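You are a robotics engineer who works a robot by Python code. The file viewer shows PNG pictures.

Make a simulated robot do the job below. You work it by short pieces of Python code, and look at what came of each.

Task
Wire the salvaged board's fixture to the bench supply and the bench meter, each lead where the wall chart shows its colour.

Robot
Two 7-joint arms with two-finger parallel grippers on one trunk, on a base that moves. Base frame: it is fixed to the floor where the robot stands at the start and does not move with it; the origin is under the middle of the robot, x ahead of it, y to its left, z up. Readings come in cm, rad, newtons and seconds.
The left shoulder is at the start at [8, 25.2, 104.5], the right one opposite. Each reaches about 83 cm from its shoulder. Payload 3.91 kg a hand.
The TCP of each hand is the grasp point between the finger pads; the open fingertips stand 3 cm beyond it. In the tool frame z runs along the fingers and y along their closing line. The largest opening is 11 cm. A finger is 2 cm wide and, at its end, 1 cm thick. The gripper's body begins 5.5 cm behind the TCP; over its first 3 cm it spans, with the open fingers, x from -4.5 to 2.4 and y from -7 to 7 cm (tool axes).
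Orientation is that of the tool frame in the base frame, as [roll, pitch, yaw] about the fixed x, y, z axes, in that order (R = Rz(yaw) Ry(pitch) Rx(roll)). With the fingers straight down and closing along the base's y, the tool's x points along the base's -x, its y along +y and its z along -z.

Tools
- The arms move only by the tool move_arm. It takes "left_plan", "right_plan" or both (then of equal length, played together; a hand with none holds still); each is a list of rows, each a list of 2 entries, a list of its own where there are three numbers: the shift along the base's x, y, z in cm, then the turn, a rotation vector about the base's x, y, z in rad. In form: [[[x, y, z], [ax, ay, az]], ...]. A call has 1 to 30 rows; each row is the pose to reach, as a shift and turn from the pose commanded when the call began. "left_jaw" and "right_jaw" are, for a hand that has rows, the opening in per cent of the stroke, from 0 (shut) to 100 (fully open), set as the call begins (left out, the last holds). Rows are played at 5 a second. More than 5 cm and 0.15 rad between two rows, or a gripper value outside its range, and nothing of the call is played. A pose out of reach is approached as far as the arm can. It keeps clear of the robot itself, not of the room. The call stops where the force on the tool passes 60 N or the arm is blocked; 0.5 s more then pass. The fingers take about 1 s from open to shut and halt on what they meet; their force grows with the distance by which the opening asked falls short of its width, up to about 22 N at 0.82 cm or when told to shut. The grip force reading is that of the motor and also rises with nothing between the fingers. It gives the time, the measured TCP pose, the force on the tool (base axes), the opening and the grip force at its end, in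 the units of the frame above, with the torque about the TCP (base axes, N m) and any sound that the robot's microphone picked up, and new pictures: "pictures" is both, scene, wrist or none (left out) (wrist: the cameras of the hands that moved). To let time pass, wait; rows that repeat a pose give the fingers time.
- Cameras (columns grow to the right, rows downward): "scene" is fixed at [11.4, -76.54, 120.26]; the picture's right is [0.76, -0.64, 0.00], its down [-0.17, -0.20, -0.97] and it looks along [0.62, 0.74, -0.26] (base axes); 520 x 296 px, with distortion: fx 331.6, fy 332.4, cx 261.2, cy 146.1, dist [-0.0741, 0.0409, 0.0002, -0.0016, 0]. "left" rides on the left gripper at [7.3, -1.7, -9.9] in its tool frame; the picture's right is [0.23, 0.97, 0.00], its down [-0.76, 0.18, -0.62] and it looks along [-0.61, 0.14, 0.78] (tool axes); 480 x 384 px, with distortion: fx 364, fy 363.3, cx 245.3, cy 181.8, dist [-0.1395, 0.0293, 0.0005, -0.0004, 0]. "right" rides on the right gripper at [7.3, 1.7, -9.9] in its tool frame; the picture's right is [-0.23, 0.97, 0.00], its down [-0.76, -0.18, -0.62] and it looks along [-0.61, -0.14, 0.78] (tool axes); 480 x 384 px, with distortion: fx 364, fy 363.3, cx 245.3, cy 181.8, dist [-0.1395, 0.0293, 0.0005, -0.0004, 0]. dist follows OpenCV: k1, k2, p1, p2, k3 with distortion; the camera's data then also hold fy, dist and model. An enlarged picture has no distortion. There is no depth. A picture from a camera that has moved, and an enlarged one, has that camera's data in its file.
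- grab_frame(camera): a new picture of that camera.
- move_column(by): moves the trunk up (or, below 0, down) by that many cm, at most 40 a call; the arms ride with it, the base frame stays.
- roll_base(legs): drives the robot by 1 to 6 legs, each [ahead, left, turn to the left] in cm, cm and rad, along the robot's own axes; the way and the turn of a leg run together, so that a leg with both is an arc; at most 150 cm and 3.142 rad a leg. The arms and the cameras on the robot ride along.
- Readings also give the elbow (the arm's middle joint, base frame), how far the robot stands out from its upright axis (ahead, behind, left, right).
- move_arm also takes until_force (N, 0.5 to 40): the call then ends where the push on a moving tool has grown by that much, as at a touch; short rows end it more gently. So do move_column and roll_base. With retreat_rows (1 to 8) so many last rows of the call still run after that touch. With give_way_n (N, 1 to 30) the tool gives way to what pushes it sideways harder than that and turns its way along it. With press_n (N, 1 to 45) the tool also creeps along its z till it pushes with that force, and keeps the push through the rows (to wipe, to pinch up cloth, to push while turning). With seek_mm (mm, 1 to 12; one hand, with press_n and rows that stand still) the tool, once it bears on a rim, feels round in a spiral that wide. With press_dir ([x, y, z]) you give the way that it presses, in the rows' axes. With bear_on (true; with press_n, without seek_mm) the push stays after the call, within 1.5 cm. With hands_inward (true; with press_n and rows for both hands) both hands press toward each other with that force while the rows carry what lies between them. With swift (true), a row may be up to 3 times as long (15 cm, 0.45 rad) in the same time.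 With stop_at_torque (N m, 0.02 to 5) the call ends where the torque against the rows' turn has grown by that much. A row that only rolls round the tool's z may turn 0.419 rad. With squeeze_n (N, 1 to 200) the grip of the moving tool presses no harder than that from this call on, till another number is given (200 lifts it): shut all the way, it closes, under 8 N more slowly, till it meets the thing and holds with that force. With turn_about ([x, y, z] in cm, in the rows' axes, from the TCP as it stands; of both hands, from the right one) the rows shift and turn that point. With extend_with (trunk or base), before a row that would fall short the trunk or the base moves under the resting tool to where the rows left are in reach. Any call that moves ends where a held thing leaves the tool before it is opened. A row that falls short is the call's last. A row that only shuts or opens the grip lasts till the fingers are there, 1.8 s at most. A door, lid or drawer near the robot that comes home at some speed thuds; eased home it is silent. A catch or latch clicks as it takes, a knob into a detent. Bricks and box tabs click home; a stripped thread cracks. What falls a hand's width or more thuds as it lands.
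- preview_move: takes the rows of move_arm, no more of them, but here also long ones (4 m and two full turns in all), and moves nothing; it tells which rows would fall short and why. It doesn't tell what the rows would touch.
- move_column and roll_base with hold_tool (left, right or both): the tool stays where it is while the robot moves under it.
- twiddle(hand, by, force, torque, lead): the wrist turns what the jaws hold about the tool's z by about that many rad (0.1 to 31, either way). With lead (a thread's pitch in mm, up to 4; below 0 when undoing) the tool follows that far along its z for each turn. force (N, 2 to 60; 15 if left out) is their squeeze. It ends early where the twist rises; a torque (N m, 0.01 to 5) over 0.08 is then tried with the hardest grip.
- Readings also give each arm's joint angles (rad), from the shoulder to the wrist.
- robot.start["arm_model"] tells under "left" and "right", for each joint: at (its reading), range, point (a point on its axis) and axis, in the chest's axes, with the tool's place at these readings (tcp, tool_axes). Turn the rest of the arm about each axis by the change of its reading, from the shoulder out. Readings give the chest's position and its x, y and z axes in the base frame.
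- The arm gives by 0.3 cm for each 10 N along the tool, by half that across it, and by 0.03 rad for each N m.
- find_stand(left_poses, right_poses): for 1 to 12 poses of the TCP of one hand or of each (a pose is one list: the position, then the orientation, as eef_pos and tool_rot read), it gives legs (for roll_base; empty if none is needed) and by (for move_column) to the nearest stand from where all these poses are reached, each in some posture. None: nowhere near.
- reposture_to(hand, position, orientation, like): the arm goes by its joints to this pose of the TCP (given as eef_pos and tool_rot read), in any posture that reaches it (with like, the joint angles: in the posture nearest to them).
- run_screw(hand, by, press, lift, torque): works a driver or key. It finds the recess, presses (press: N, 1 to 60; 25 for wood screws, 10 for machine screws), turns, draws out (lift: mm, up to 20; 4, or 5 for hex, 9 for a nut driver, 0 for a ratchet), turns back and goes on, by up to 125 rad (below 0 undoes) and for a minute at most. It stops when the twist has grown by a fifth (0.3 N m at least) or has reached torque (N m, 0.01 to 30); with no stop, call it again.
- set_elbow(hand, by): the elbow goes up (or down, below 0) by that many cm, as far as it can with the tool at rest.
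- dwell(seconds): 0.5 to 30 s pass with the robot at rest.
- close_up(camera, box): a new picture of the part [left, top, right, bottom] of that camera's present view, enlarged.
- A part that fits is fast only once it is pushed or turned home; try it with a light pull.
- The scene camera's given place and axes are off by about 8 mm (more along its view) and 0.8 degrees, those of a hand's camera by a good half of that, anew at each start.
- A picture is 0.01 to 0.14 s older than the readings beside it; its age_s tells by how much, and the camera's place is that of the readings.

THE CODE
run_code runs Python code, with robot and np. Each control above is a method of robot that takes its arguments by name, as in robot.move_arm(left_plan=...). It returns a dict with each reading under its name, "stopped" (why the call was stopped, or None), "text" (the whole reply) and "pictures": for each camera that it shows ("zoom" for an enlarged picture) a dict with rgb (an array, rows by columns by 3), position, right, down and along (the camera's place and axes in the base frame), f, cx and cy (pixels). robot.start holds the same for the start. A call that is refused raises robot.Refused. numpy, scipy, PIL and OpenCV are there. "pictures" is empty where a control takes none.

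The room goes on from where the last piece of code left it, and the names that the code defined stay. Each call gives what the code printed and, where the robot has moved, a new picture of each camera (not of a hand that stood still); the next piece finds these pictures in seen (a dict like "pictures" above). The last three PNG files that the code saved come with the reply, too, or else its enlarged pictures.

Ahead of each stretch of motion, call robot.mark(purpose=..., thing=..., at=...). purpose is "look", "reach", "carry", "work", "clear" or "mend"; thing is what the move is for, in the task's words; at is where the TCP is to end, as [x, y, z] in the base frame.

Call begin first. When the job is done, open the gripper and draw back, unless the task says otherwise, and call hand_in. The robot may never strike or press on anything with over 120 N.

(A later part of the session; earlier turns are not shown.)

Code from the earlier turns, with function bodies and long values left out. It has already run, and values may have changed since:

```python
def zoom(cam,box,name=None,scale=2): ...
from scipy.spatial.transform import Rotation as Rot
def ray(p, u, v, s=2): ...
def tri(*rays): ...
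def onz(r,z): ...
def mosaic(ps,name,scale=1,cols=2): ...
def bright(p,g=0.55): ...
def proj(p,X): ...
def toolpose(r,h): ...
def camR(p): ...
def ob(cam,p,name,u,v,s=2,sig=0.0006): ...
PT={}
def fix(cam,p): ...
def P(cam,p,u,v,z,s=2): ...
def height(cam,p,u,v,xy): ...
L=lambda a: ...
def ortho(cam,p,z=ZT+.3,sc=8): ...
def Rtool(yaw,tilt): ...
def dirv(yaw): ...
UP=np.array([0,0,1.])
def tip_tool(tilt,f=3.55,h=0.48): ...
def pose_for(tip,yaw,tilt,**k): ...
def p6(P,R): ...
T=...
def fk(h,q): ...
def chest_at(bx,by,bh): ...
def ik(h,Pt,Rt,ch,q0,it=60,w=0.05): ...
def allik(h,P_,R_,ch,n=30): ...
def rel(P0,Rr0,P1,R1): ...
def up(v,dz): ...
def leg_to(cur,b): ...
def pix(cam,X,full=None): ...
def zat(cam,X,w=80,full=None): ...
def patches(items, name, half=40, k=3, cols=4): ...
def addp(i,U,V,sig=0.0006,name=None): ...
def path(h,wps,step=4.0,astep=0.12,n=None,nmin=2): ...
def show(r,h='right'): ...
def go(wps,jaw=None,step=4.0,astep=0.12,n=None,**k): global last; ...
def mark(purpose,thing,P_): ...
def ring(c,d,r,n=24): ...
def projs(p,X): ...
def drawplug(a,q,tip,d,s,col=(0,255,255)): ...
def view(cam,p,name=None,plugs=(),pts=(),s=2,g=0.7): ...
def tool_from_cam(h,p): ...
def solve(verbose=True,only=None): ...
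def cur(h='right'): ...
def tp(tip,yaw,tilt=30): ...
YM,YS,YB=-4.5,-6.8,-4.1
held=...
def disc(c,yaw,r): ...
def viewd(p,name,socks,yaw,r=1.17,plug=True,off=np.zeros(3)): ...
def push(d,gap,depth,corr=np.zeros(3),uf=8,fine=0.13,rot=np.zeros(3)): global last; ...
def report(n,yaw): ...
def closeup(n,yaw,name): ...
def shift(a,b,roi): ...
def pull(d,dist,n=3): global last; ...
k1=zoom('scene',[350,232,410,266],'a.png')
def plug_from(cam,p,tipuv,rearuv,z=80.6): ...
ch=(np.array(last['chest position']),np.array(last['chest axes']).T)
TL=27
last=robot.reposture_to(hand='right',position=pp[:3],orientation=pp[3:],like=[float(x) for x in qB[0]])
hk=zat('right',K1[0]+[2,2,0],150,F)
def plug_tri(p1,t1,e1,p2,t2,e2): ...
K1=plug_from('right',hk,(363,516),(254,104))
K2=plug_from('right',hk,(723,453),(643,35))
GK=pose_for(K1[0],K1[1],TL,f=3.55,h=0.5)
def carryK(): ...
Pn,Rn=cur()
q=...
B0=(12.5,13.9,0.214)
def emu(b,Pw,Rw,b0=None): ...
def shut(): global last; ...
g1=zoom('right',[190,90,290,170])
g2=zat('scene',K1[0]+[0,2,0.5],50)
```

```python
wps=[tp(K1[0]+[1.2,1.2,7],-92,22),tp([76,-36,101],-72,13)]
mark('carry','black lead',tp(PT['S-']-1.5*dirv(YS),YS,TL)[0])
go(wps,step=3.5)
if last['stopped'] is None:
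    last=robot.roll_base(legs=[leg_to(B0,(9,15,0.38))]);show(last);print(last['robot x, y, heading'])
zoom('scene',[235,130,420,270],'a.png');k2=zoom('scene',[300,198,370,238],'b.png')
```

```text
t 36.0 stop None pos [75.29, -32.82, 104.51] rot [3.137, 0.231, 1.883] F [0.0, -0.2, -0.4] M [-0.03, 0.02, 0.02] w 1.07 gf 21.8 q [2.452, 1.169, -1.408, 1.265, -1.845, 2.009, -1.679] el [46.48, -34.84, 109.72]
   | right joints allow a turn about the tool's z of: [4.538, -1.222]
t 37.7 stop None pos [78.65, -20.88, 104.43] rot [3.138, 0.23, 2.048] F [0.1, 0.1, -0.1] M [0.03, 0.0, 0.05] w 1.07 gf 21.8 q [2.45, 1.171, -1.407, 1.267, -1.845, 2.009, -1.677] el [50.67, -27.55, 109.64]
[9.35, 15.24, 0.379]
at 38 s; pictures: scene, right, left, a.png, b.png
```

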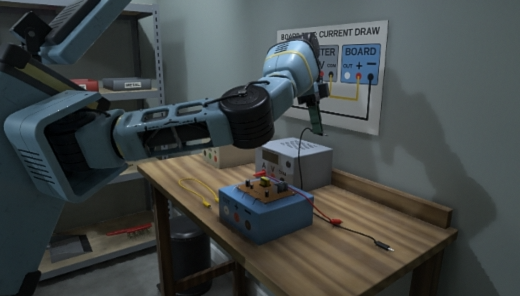

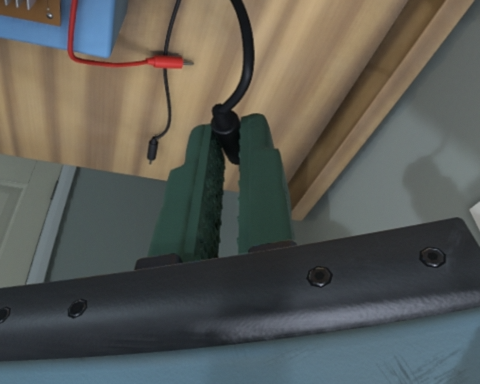

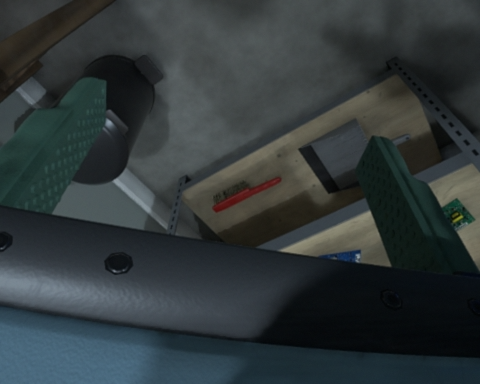

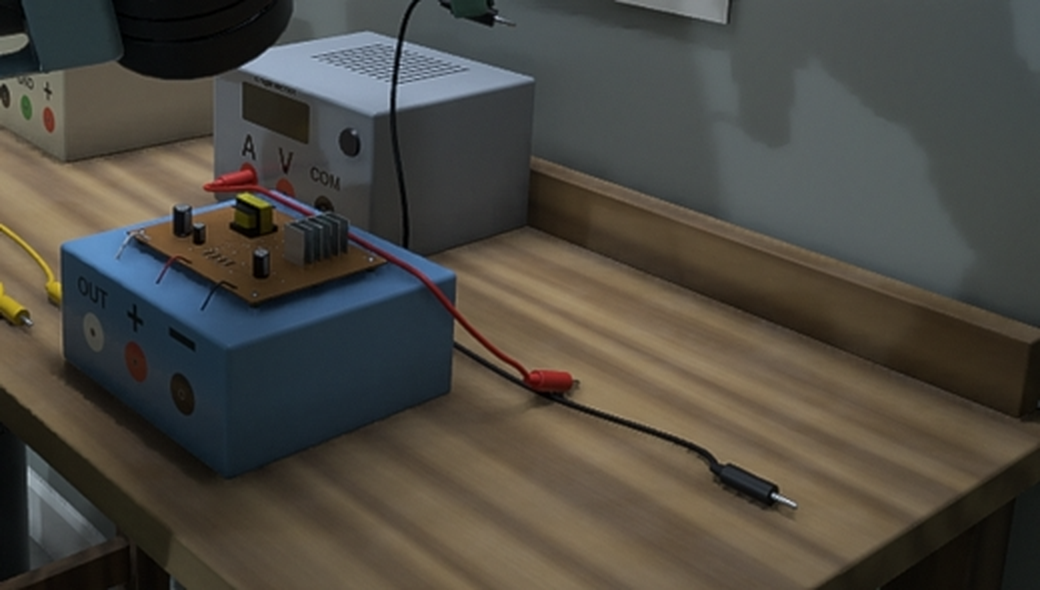

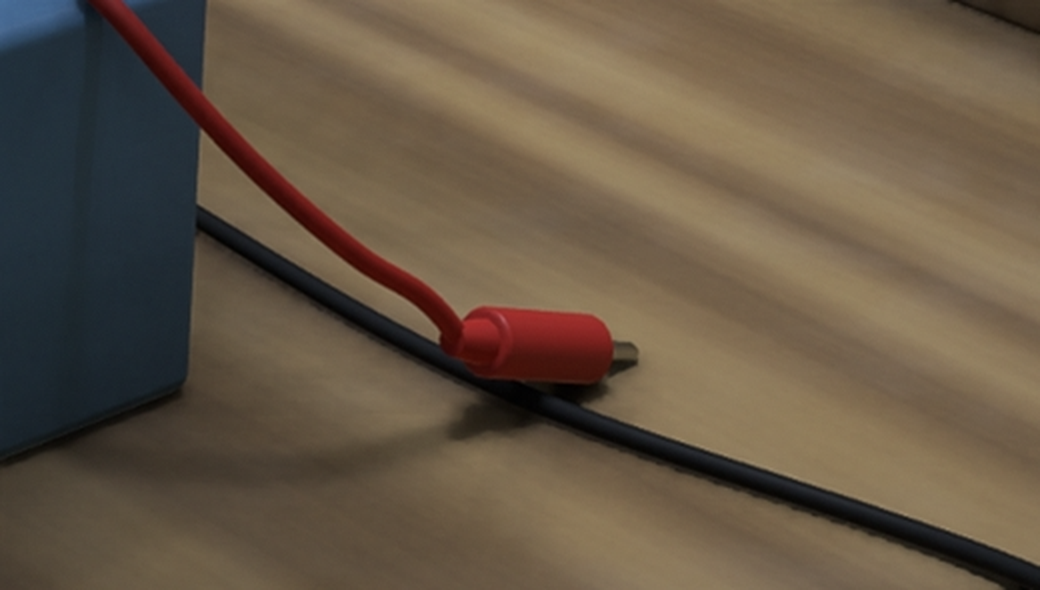

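```python
B0=(9.2,15.1,0.379)
hr=zoom('right',[125,30,205,94],'c.png')
wps=[tp([84.5,-8,104],-30,18),tp([82,12,101.5],-15,23),tp(PT['S-']-3.3*dirv(YS)+[0,-4,10],YS,TL),tp(PT['S-']-1.8*dirv(YS)+[0,0,3],YS,TL),tp(PT['S-']-1.3*dirv(YS),YS,TL)]
Pn,Rn=cur();pv=robot.preview_move(right_plan=[rel(Pn,Rn,*w_) for w_ in wps+[tp(PT['S-']+2.6*dirv(YS),YS,TL)]])['text'];print(pv)
if pv.startswith('every'):
    go(wps,step=3.5);print(wps[-1][0]);report('S-',YS)
    i1=zoom('right',[65,90,275,258]);viewd(i1,'a.png',['S-','SG','S+'],YS,1.2)
    s1=zat('scene',PT['S-']-2*dirv(YS),50);view('scene',s1,'b.png',[held(s1,'scene')],[PT['S-'],PT['SG'],PT['S+']]);print(held(i1),held(s1,'scene'))
```

```text
every row is in reach
t 42.9 stop None pos [73.19, 36.81, 86.02] rot [3.139, 0.471, 3.023] F [-0.3, -0.3, -0.3] M [0.01, 0.0, 0.01] w 1.07 gf 21.6 q [2.152, 0.068, -1.627, 1.098, -2.018, 1.503, -1.588] el [56.81, 7.9, 104.53]
   | right joints allow a turn about the tool's z of: [4.887, -1.396]
[73.3  36.77 86.06]
tip rel. socket: depth -1.42 side -0.01 up -0.05
(array([77.15, 36.22, 83.35]), array([ 0.99, -0.12,  0.  ])) (array([77.17, 36.3 , 83.38]), array([ 0.99, -0.12,  0.  ]))
at 43 s; pictures: scene, right, c.png, a.png, b.png
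```

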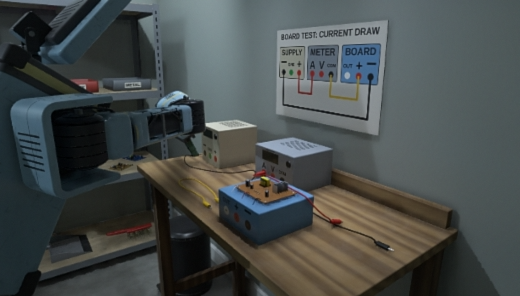

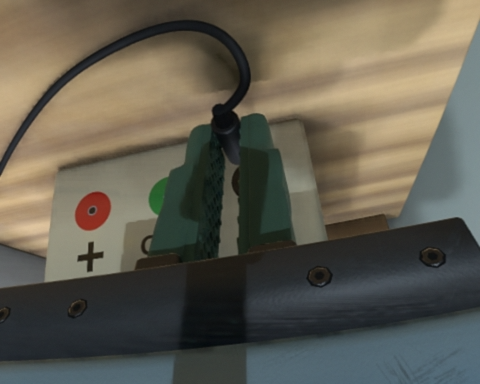

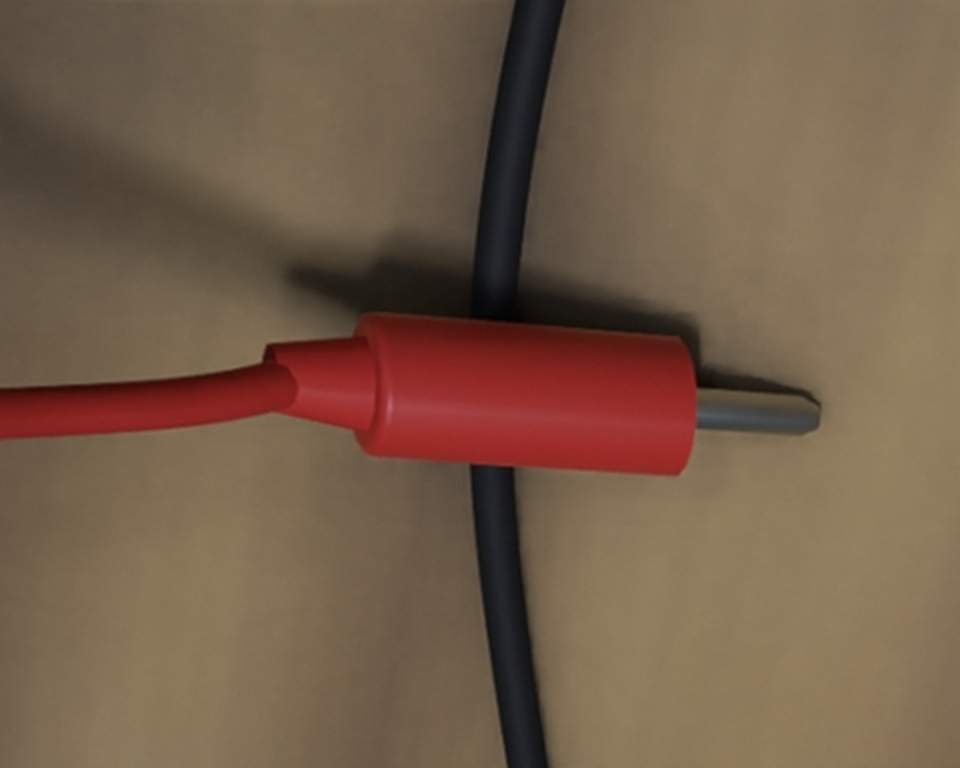

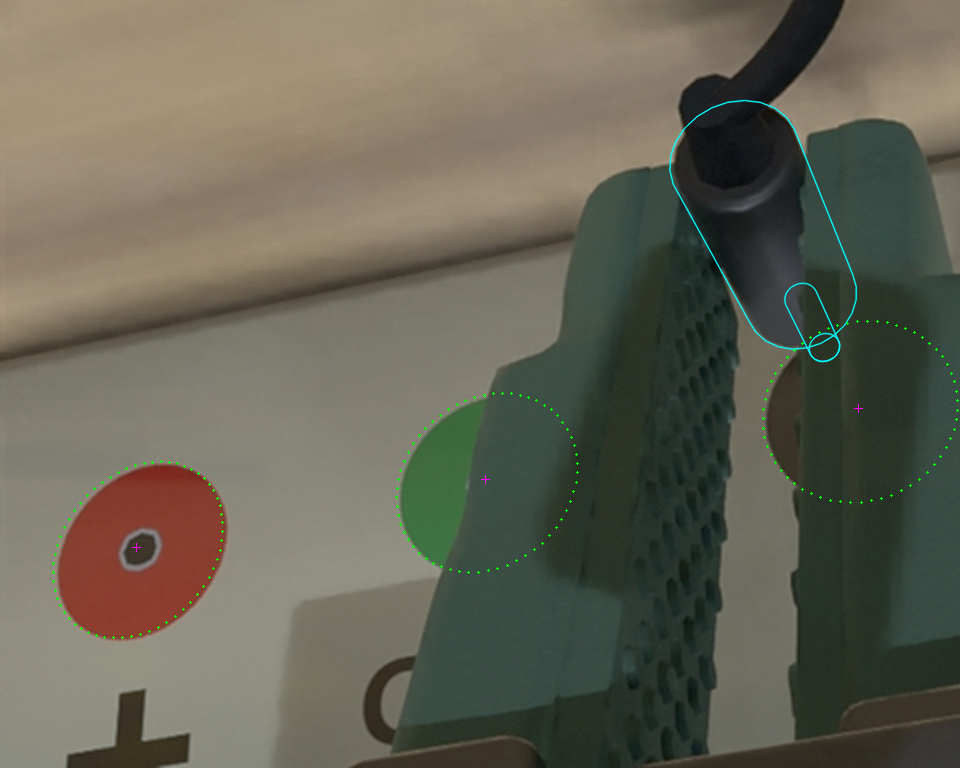

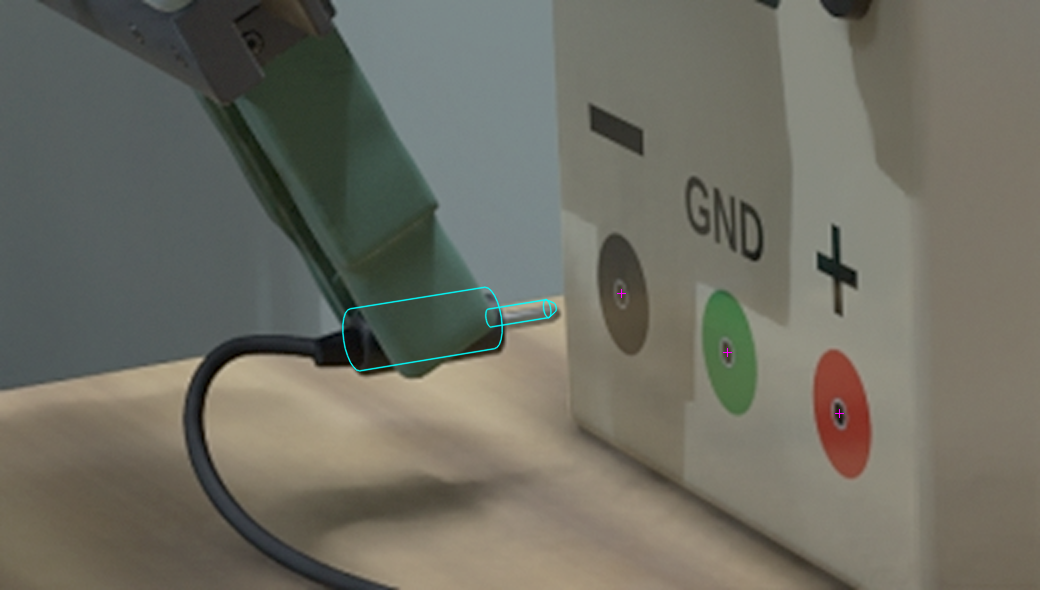

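```python
ob('right',i1,'S+',140,550,sig=0.0008)
def insert(n,yaw,gap,corr,thing,rot=np.zeros(3),home=1.3,back=0.85):
    d=dirv(yaw);mark('work',thing,cur()[0]+(gap+1.4)*d)
    push(d,gap,0.8,corr,uf=6,fine=0.18,rot=rot);report(n,yaw)
    if last['stopped']: return False
    push(d,0,home,uf=19,fine=0.16);report(n,yaw)
    if 'snap' not in last['text']: return False
    f=-np.array(last['right_force'])@d
    mark('work',thing+', light pull',cur()[0])
    pull(d,(max(f,0)+3.2)*0.05*back/0.85);report(n,yaw);return True
print(insert('S-',YS,1.43,0.1*dirv(YS+90)+0.11*UP,'black lead into supply −'))
s1=zat('scene',PT['S-']-2*dirv(YS),50);view('scene',s1,'b.png',[held(s1,'scene')],[PT['S-'],PT['SG'],PT['S+']])
zoom('scene',[175,135,315,215],'a.png');
```

```text
t 45.0 stop None pos [75.31, 36.5, 86.12] rot [3.14, 0.469, 3.021] F [-3.3, -2.9, 0.3] M [-0.06, 0.05, -0.13] w 1.07 gf 21.7 q [2.152, 0.042, -1.623, 0.983, -2.007, 1.473, -1.667] el [56.37, 8.53, 104.14]
   | right joints allow a turn about the tool's z of: [4.887, -1.396]
tip rel. socket: depth 0.66 side 0.01 up 0.03
t 47.1 stop None pos [76.1, 36.41, 86.06] rot [-3.135, 0.451, 3.021] F [-18.3, -4.7, 0.8] M [-0.13, 0.43, -0.15] w 1.07 gf 22.2 q [2.15, 0.023, -1.618, 0.916, -1.991, 1.464, -1.716] el [56.06, 9.01, 104.16]
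   | right joints allow a turn about the tool's z of: [4.887, -1.222]
   | heard: snap
tip rel. socket: depth 1.43 side 0.03 up 0.00
t 48.0 stop None pos [75.97, 36.4, 86.18] rot [3.14, 0.473, 3.018] F [2.0, -1.1, 0.6] M [-0.02, -0.03, -0.05] w 1.07 gf 21.1 q [2.152, 0.037, -1.625, 0.96, -2.011, 1.464, -1.681] el [56.45, 8.55, 104.31]
   | right joints allow a turn about the tool's z of: [4.887, -1.222]
axial force 2.116175381350225
tip rel. socket: depth 1.38 side -0.05 up 0.12
True
at 48 s; pictures: scene, right, b.png, a.png
```

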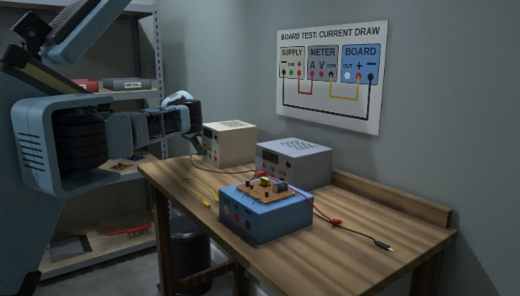

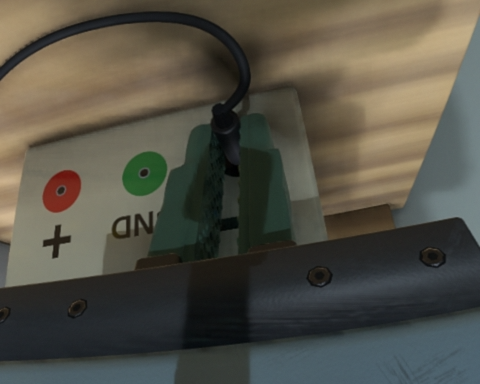

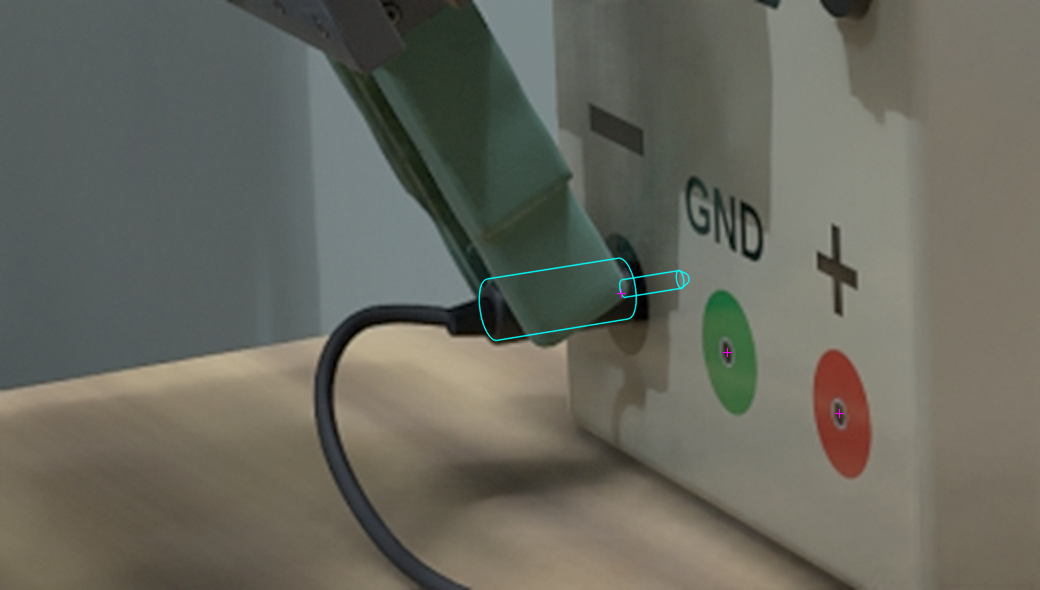

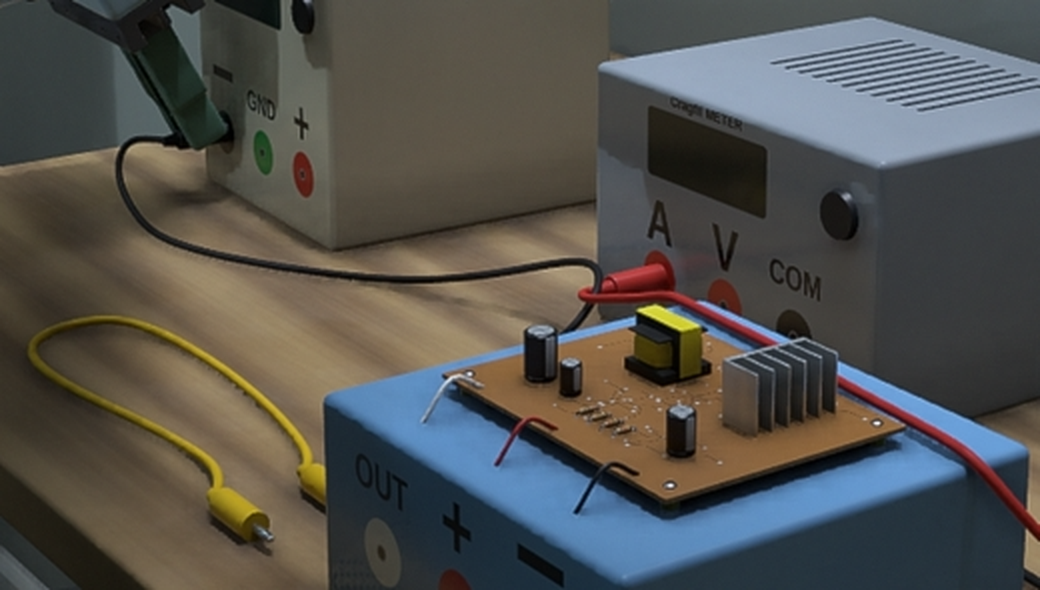

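```python
R1=plug_tri(hr,(820,417),(272,380),k2,(636,352),(453,338))
d=R1[0]-R1[2];pit=np.degrees(np.arcsin(d[2]/np.linalg.norm(d)));print('pitch',pit)
def release(thing,wps,jaw=27,step=4):
    global last
    Pn,Rn=cur();mark('clear',thing,Pn-5*Rn[:,2])
    last=robot.move_arm(right_plan=[[[0,0,0],[0,0,0]]],right_jaw=jaw);show(last)
    go([(Pn-5*Rn[:,2],Rn)]+wps,step=step)
way=(np.array([69,2,102.]),Rtool(-22,5))
Pn,Rn=cur();pv=robot.preview_move(right_plan=[rel(Pn,Rn,*w_) for w_ in [(Pn-5*Rn[:,2],Rn),way]])['text'];print(pv)
if pv.startswith('every'):
    release('black lead in supply −',[(np.array([69.5,26,98.]),Rtool(-11,18)),way])
    v1=zoom('right',[60,0,400,272],'a.png')
    a1=zat('scene',PT['S-']-2*dirv(YS),60);view('scene',a1,'b.png',[(PT['S-']+1.35*dirv(YS),dirv(YS))])
```

```text
tip [ 78.02 -31.93  80.13] [0.09, 0.09] rear [ 73.33 -31.47  81.79] [0.1, 0.1] len 5.00 yaw -5.6
pitch -19.300190552027402
every row is in reach
t 48.6 stop None pos [75.73, 36.78, 86.18] rot [3.141, 0.475, 3.02] F [0.1, 0.3, -0.2] M [-0.03, -0.05, -0.01] w 2.97 gf 0.1 q [2.152, 0.037, -1.627, 0.969, -2.012, 1.466, -1.672] el [56.45, 8.55, 104.31]
   | left_mean force: [-0.04, -0.05, 0.04]
   | right_mean force: [0.91, -0.65, 0.08]
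   | right joints allow a turn about the tool's z of: [4.887, -1.222]
t 51.6 stop None pos [69.08, 2.15, 101.87] rot [-3.141, 0.087, 2.762] F [-0.5, -0.2, -0.8] M [0.04, -0.03, -0.03] w 2.97 gf 0.0 q [2.457, 1.011, -1.477, 1.761, -1.428, 1.881, -1.614] el [53.47, -22.84, 110.92]
   | right joints allow a turn about the tool's z of: [4.538, -1.396]
at 52 s; pictures: scene, right, a.png, b.png
```

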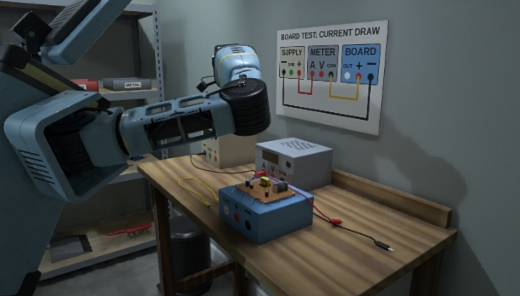

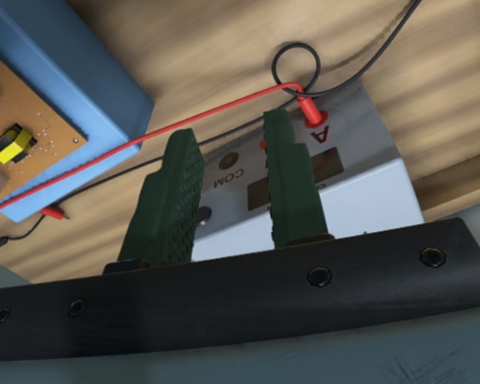

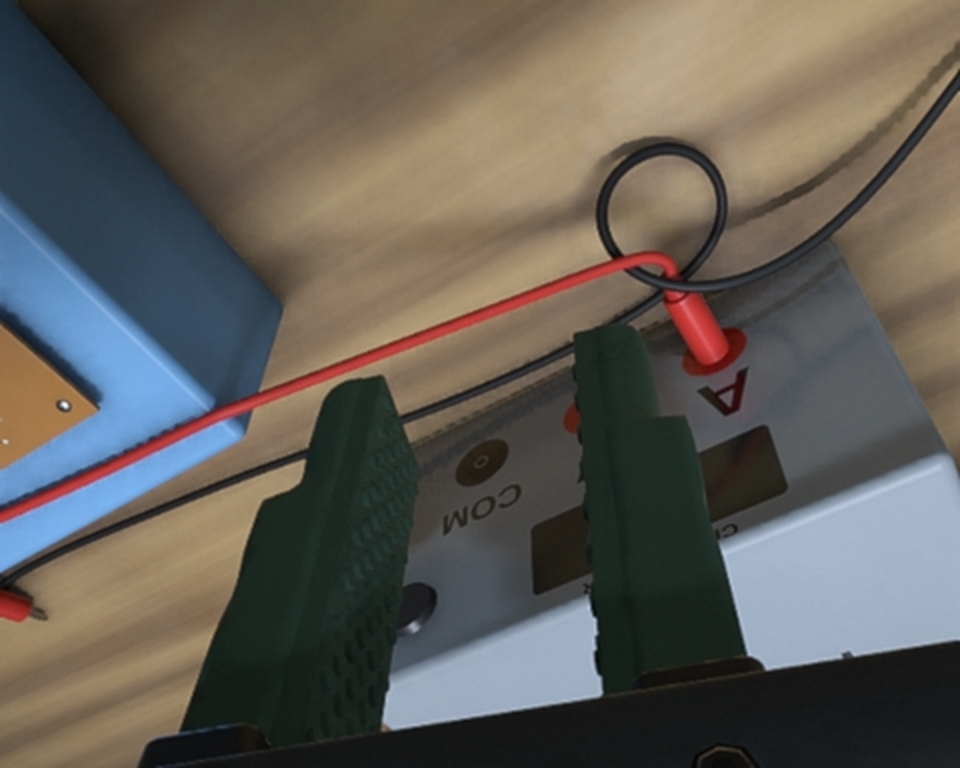

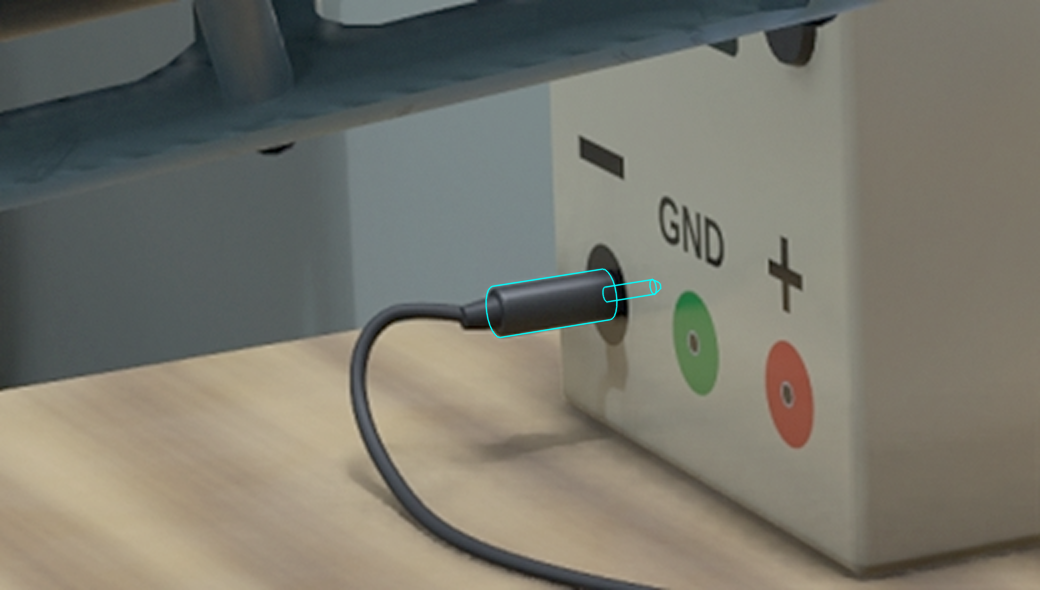

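```python
def dir3(yaw,pit): return np.cos(np.radians(pit))*dirv(yaw)+np.sin(np.radians(pit))*UP
TL=29
TIP=tip_tool(TL,3.65,0.5);AX=Rtool(0,TL).T@np.array([1,0,0.])
GR=tp(R1[0],R1[1],TL-17);HR=(GR[0]+[0.5,0,5],GR[1])
wps=[(np.array([73,-22,99.5]),Rtool(-10,10)),HR]
Pn,Rn=cur();pv=robot.preview_move(right_plan=[rel(Pn,Rn,*w_) for w_ in wps+[GR,up(GR,14),tp([82,0,103],-5,20),tp(PT['S+']+2.4*dirv(YS),YS,TL)]])['text'];print(pv)
if pv.startswith('every'):
    mark('reach','red lead',GR[0]);go(wps)
    F=robot.grab_frame(camera='right')['pictures']['right']
    hr2=zat('right',R1[0]+[-2.5,0,1],150,F);view('right',hr2,'a.png',[(R1[0],dir3(R1[1],-17))])
    k3=zat('scene',R1[0]+[-2.5,0,2],60);view('scene',k3,'b.png',[(R1[0],dir3(R1[1],-17))])
    view('right',hr,'c.png',[(R1[0],dir3(R1[1],-17))])
```

```text
every row is in reach
t 54.3 stop None pos [75.23, -31.79, 88.9] rot [-3.141, 0.205, 3.039] F [0.4, 0.0, -0.3] M [-0.02, 0.01, -0.01] w 2.97 gf 0.1 q [2.243, 1.578, -1.557, 1.419, -1.653, 1.478, -2.819] el [40.9, -35.39, 104.14]
   | right joints allow a turn about the tool's z of: [5.76, -0.175]
at 54 s; pictures: scene, right, a.png, b.png, c.png
```

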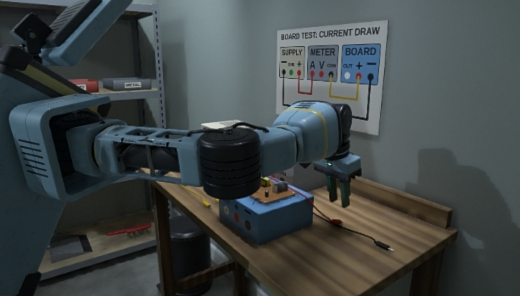

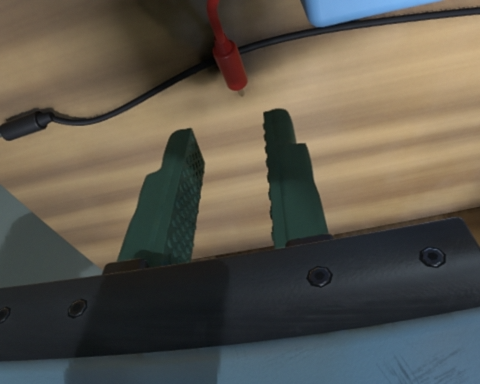

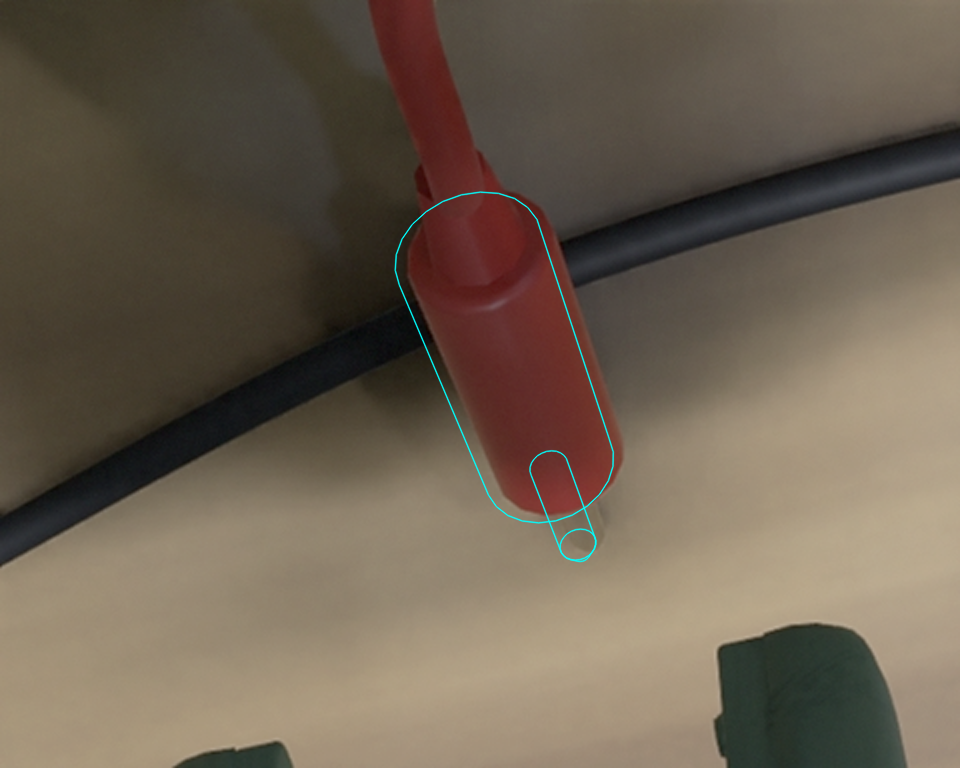

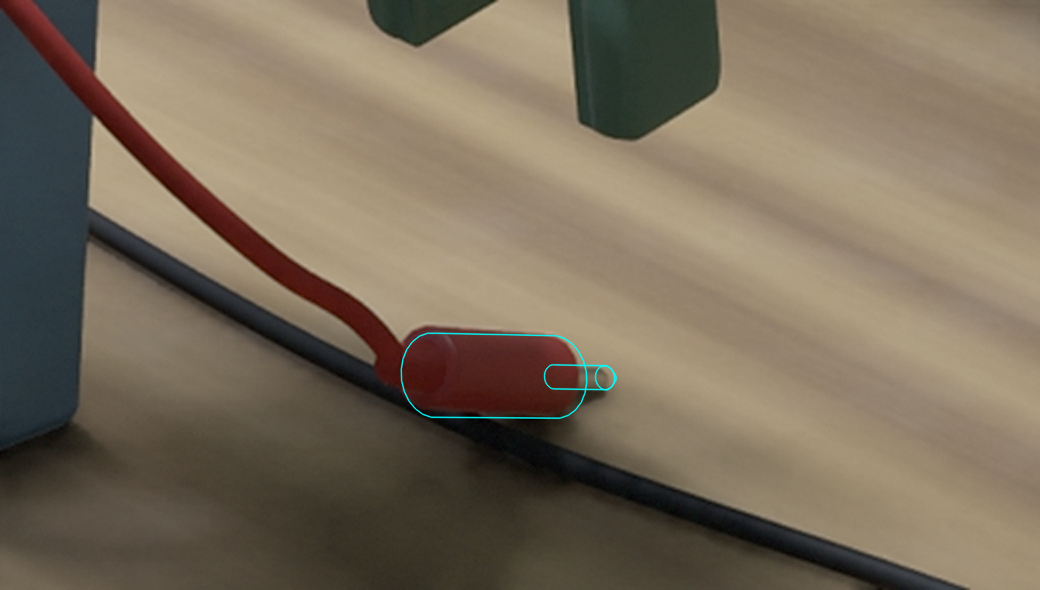

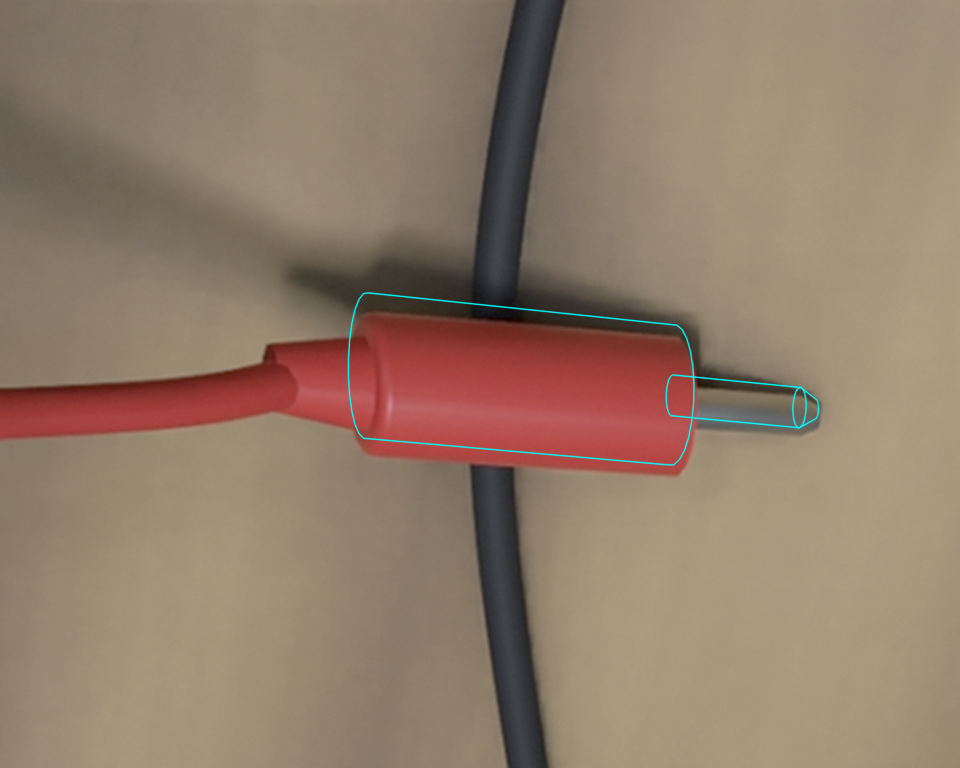

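```python
R1t=np.array([77.96,-31.85,80.17])
GR=tp(R1t,-5.6,TL-18.5)
go([GR],step=1.5,until_force=5);print(GR[0],cur()[0])
if last['stopped'] is None and abs(last['right_force'][2])<3: shut()
g1=zoom('right',[180,75,300,171]);view('right',g1,'a.png',[held(g1)],g=0.5)
g2=zat('scene',R1t+[-2.5,0,2],60);view('scene',g2,'b.png',[held(g2,'scene')],g=0.5);
```

```text
t 56.6 stop None pos [74.81, -31.64, 83.97] rot [-3.141, 0.186, 3.049] F [0.1, 0.1, -0.5] M [-0.01, 0.0, 0.01] w 2.97 gf 0.0 q [2.149, 1.581, -1.607, 1.426, -1.623, 1.351, -2.815] el [41.01, -34.99, 104.19]
   | right joints allow a turn about the tool's z of: [5.76, -0.175]
[ 74.79 -31.54  83.99] [ 74.8  -31.62  84.  ]
t 57.2 stop None pos [74.81, -31.63, 83.98] rot [-3.141, 0.186, 3.049] F [-0.1, -0.8, 0.2] M [0.0, 0.01, 0.03] w 1.06 gf 22.1 q [2.149, 1.581, -1.607, 1.426, -1.623, 1.351, -2.817] el [41.01, -34.99, 104.19]
   | left_mean force: [0.02, 0.22, -0.08]
   | right_mean force: [-0.08, -0.12, 0.4]
   | right joints allow a turn about the tool's z of: [5.76, -0.175]
at 57 s; pictures: scene, right, a.png, b.png
```

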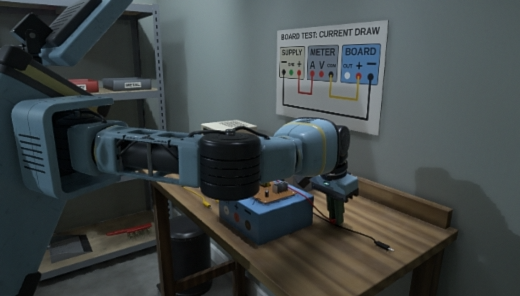

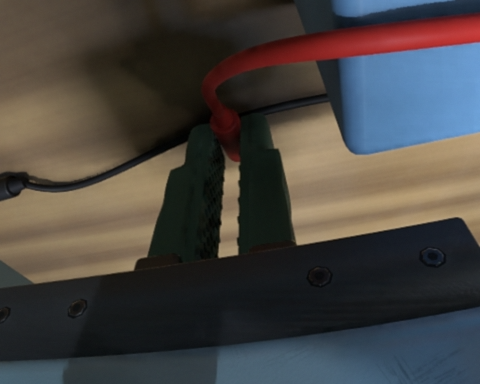

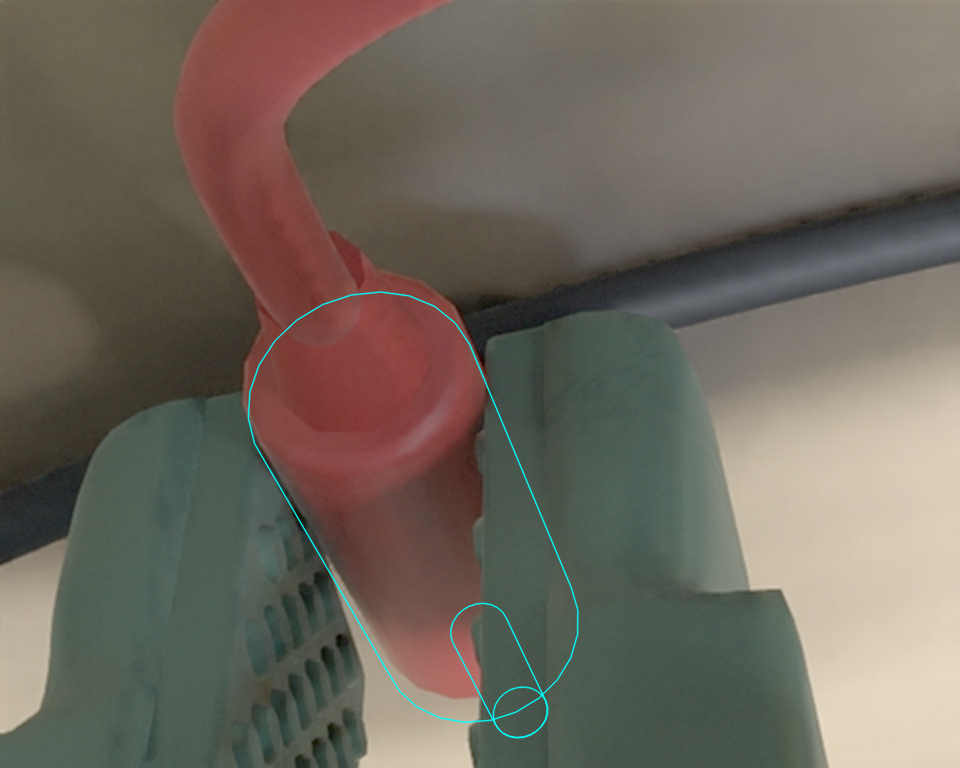

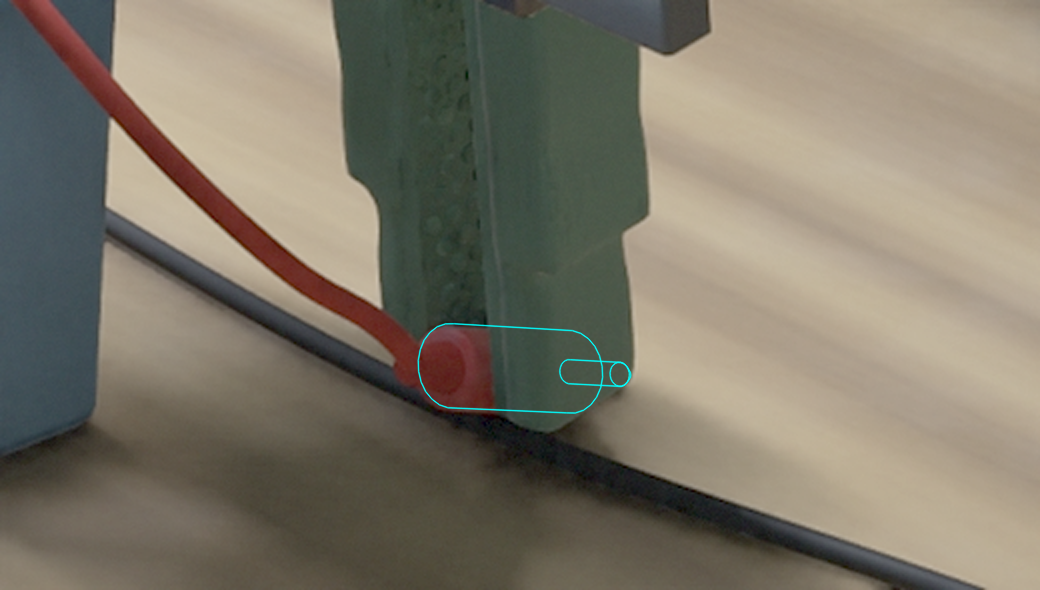

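```python
TIP=tip_tool(TL,3.65,0.38)
wps=[tp(R1t+[2,0.3,9],-5.6,13),tp([84,-18,102],-5,16),tp([80,3,106],-5,16),tp([74.5,21,96],YS,25),tp(PT['S+']-2.2*dirv(YS)+[0,-0.3,4],YS,TL),tp(PT['S+']-1.3*dirv(YS),YS,TL)]
rows=path('right',wps,step=3.6);Pn,Rn=cur()
pv=robot.preview_move(right_plan=rows+[rel(Pn,Rn,*tp(PT['S+']+2.4*dirv(YS),YS,TL))])['text'];print(len(rows),pv)
if pv.startswith('every'):
    mark('carry','red lead',wps[-1][0]);go(wps,step=3.6);print(wps[-1][0]);report('S+',YS)
    i1=zoom('right',[170,70,400,254]);viewd(i1,'a.png',['SG','S+'],YS,1.2)
    s1=zat('scene',PT['S+']-2*dirv(YS),50);view('scene',s1,'b.png',[held(s1,'scene')],[PT['SG'],PT['S+']]);print(held(i1),held(s1,'scene'))
    zoom('scene',[175,115,315,195],'c.png')
```

```text
27 every row is in reach
t 63.1 stop None pos [72.18, 27.26, 86.07] rot [3.139, 0.502, 3.02] F [-0.2, 0.1, -0.5] M [0.02, 0.03, 0.01] w 1.04 gf 21.6 q [2.194, 0.379, -1.681, 1.548, -2.032, 1.531, -1.442] el [59.07, -2.25, 105.31]
   | right joints allow a turn about the tool's z of: [4.887, -1.571]
[71.95 27.28 86.17]
tip rel. socket: depth -1.13 side -0.04 up -0.06
(array([76.26, 26.65, 83.44]), array([ 0.99, -0.12, -0.  ])) (array([76.32, 26.71, 83.38]), array([ 0.99, -0.12, -0.  ]))
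at 63 s; pictures: scene, right, a.png, b.png, c.png
```

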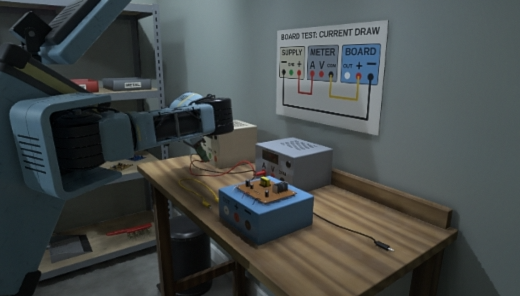

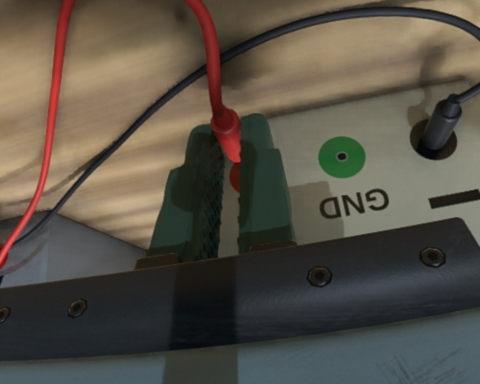

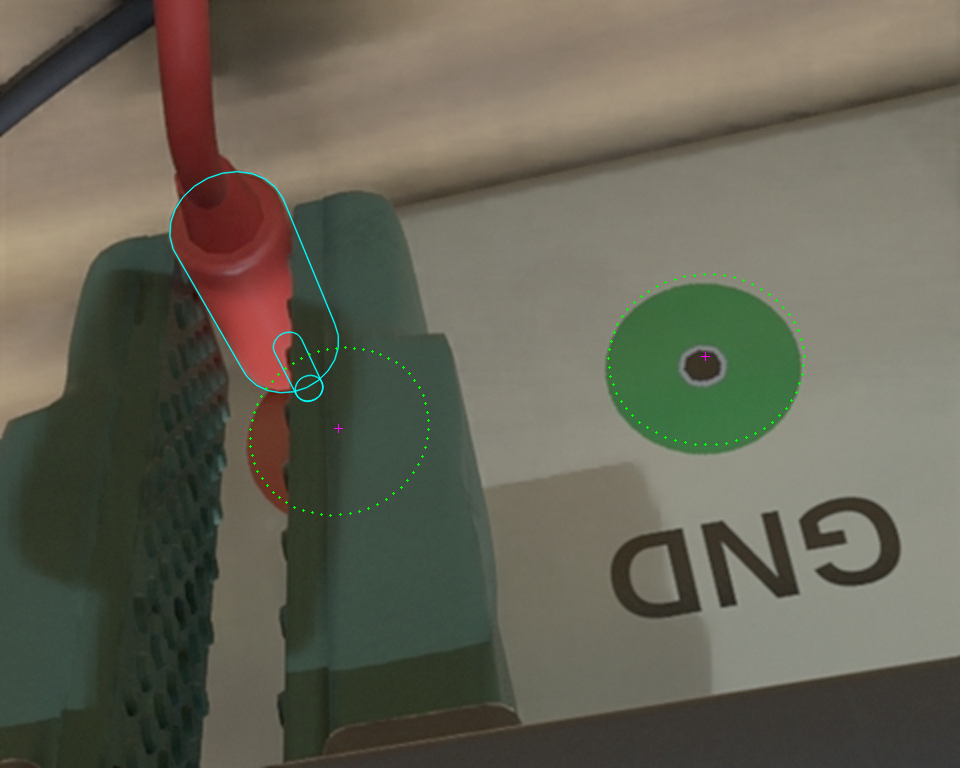

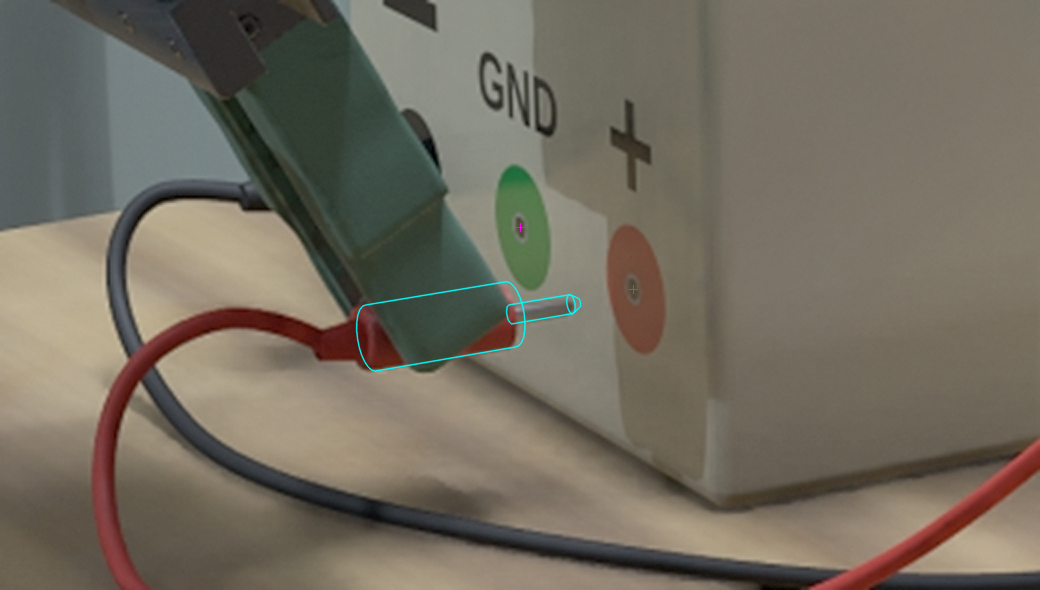

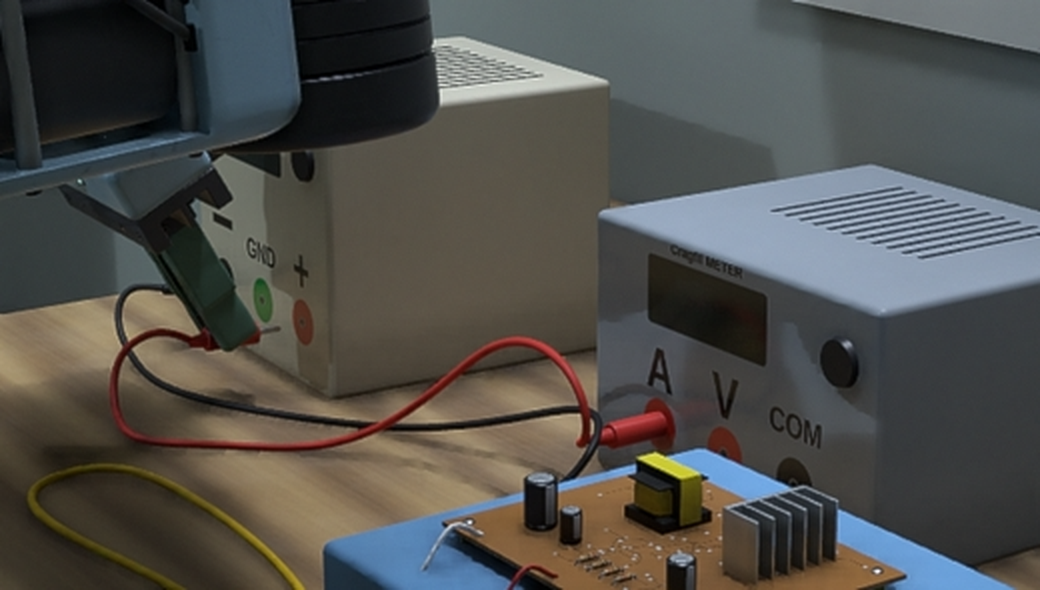

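```python
print(insert('S+',YS,1.25,0.02*dirv(YS+90)+0.1*UP,'red lead into supply +'))
s1=zat('scene',PT['S+']-2*dirv(YS)+3*UP,70);view('scene',s1,'b.png',[held(s1,'scene')],[PT['SG']])
c1=closeup('S+',YS,'a.png')
k1=zoom('scene',[350,232,410,266],'c.png')
```

```text
t 65.1 stop None pos [73.67, 27.01, 86.2] rot [-3.139, 0.505, 3.021] F [-3.6, -0.5, 1.4] M [-0.04, 0.06, -0.03] w 1.04 gf 21.6 q [2.194, 0.372, -1.682, 1.484, -2.028, 1.51, -1.494] el [59.1, -2.1, 105.69]
   | right joints allow a turn about the tool's z of: [4.887, -1.571]
tip rel. socket: depth 0.47 side 0.02 up 0.05
t 67.1 stop None pos [74.68, 26.83, 86.16] rot [-3.137, 0.497, 3.022] F [-11.7, -1.3, 0.9] M [-0.05, 0.26, -0.12] w 1.04 gf 21.5 q [2.19, 0.367, -1.679, 1.44, -2.019, 1.496, -1.534] el [59.27, -1.87, 105.4]
   | right joints allow a turn about the tool's z of: [5.061, -1.571]
   | heard: snap
tip rel. socket: depth 1.43 side -0.06 up -0.01
t 68.0 stop None pos [74.64, 26.98, 86.22] rot [-3.141, 0.513, 3.02] F [2.8, 1.4, -0.5] M [0.01, -0.07, -0.01] w 1.04 gf 22.0 q [2.192, 0.372, -1.682, 1.461, -2.035, 1.497, -1.515] el [59.11, -2.49, 105.31]
   | right joints allow a turn about the tool's z of: [4.887, -1.571]
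axial force 2.614537867069202
tip rel. socket: depth 1.42 side 0.02 up 0.03
True
at 68 s; pictures: scene, right, b.png, a.png, c.png
```

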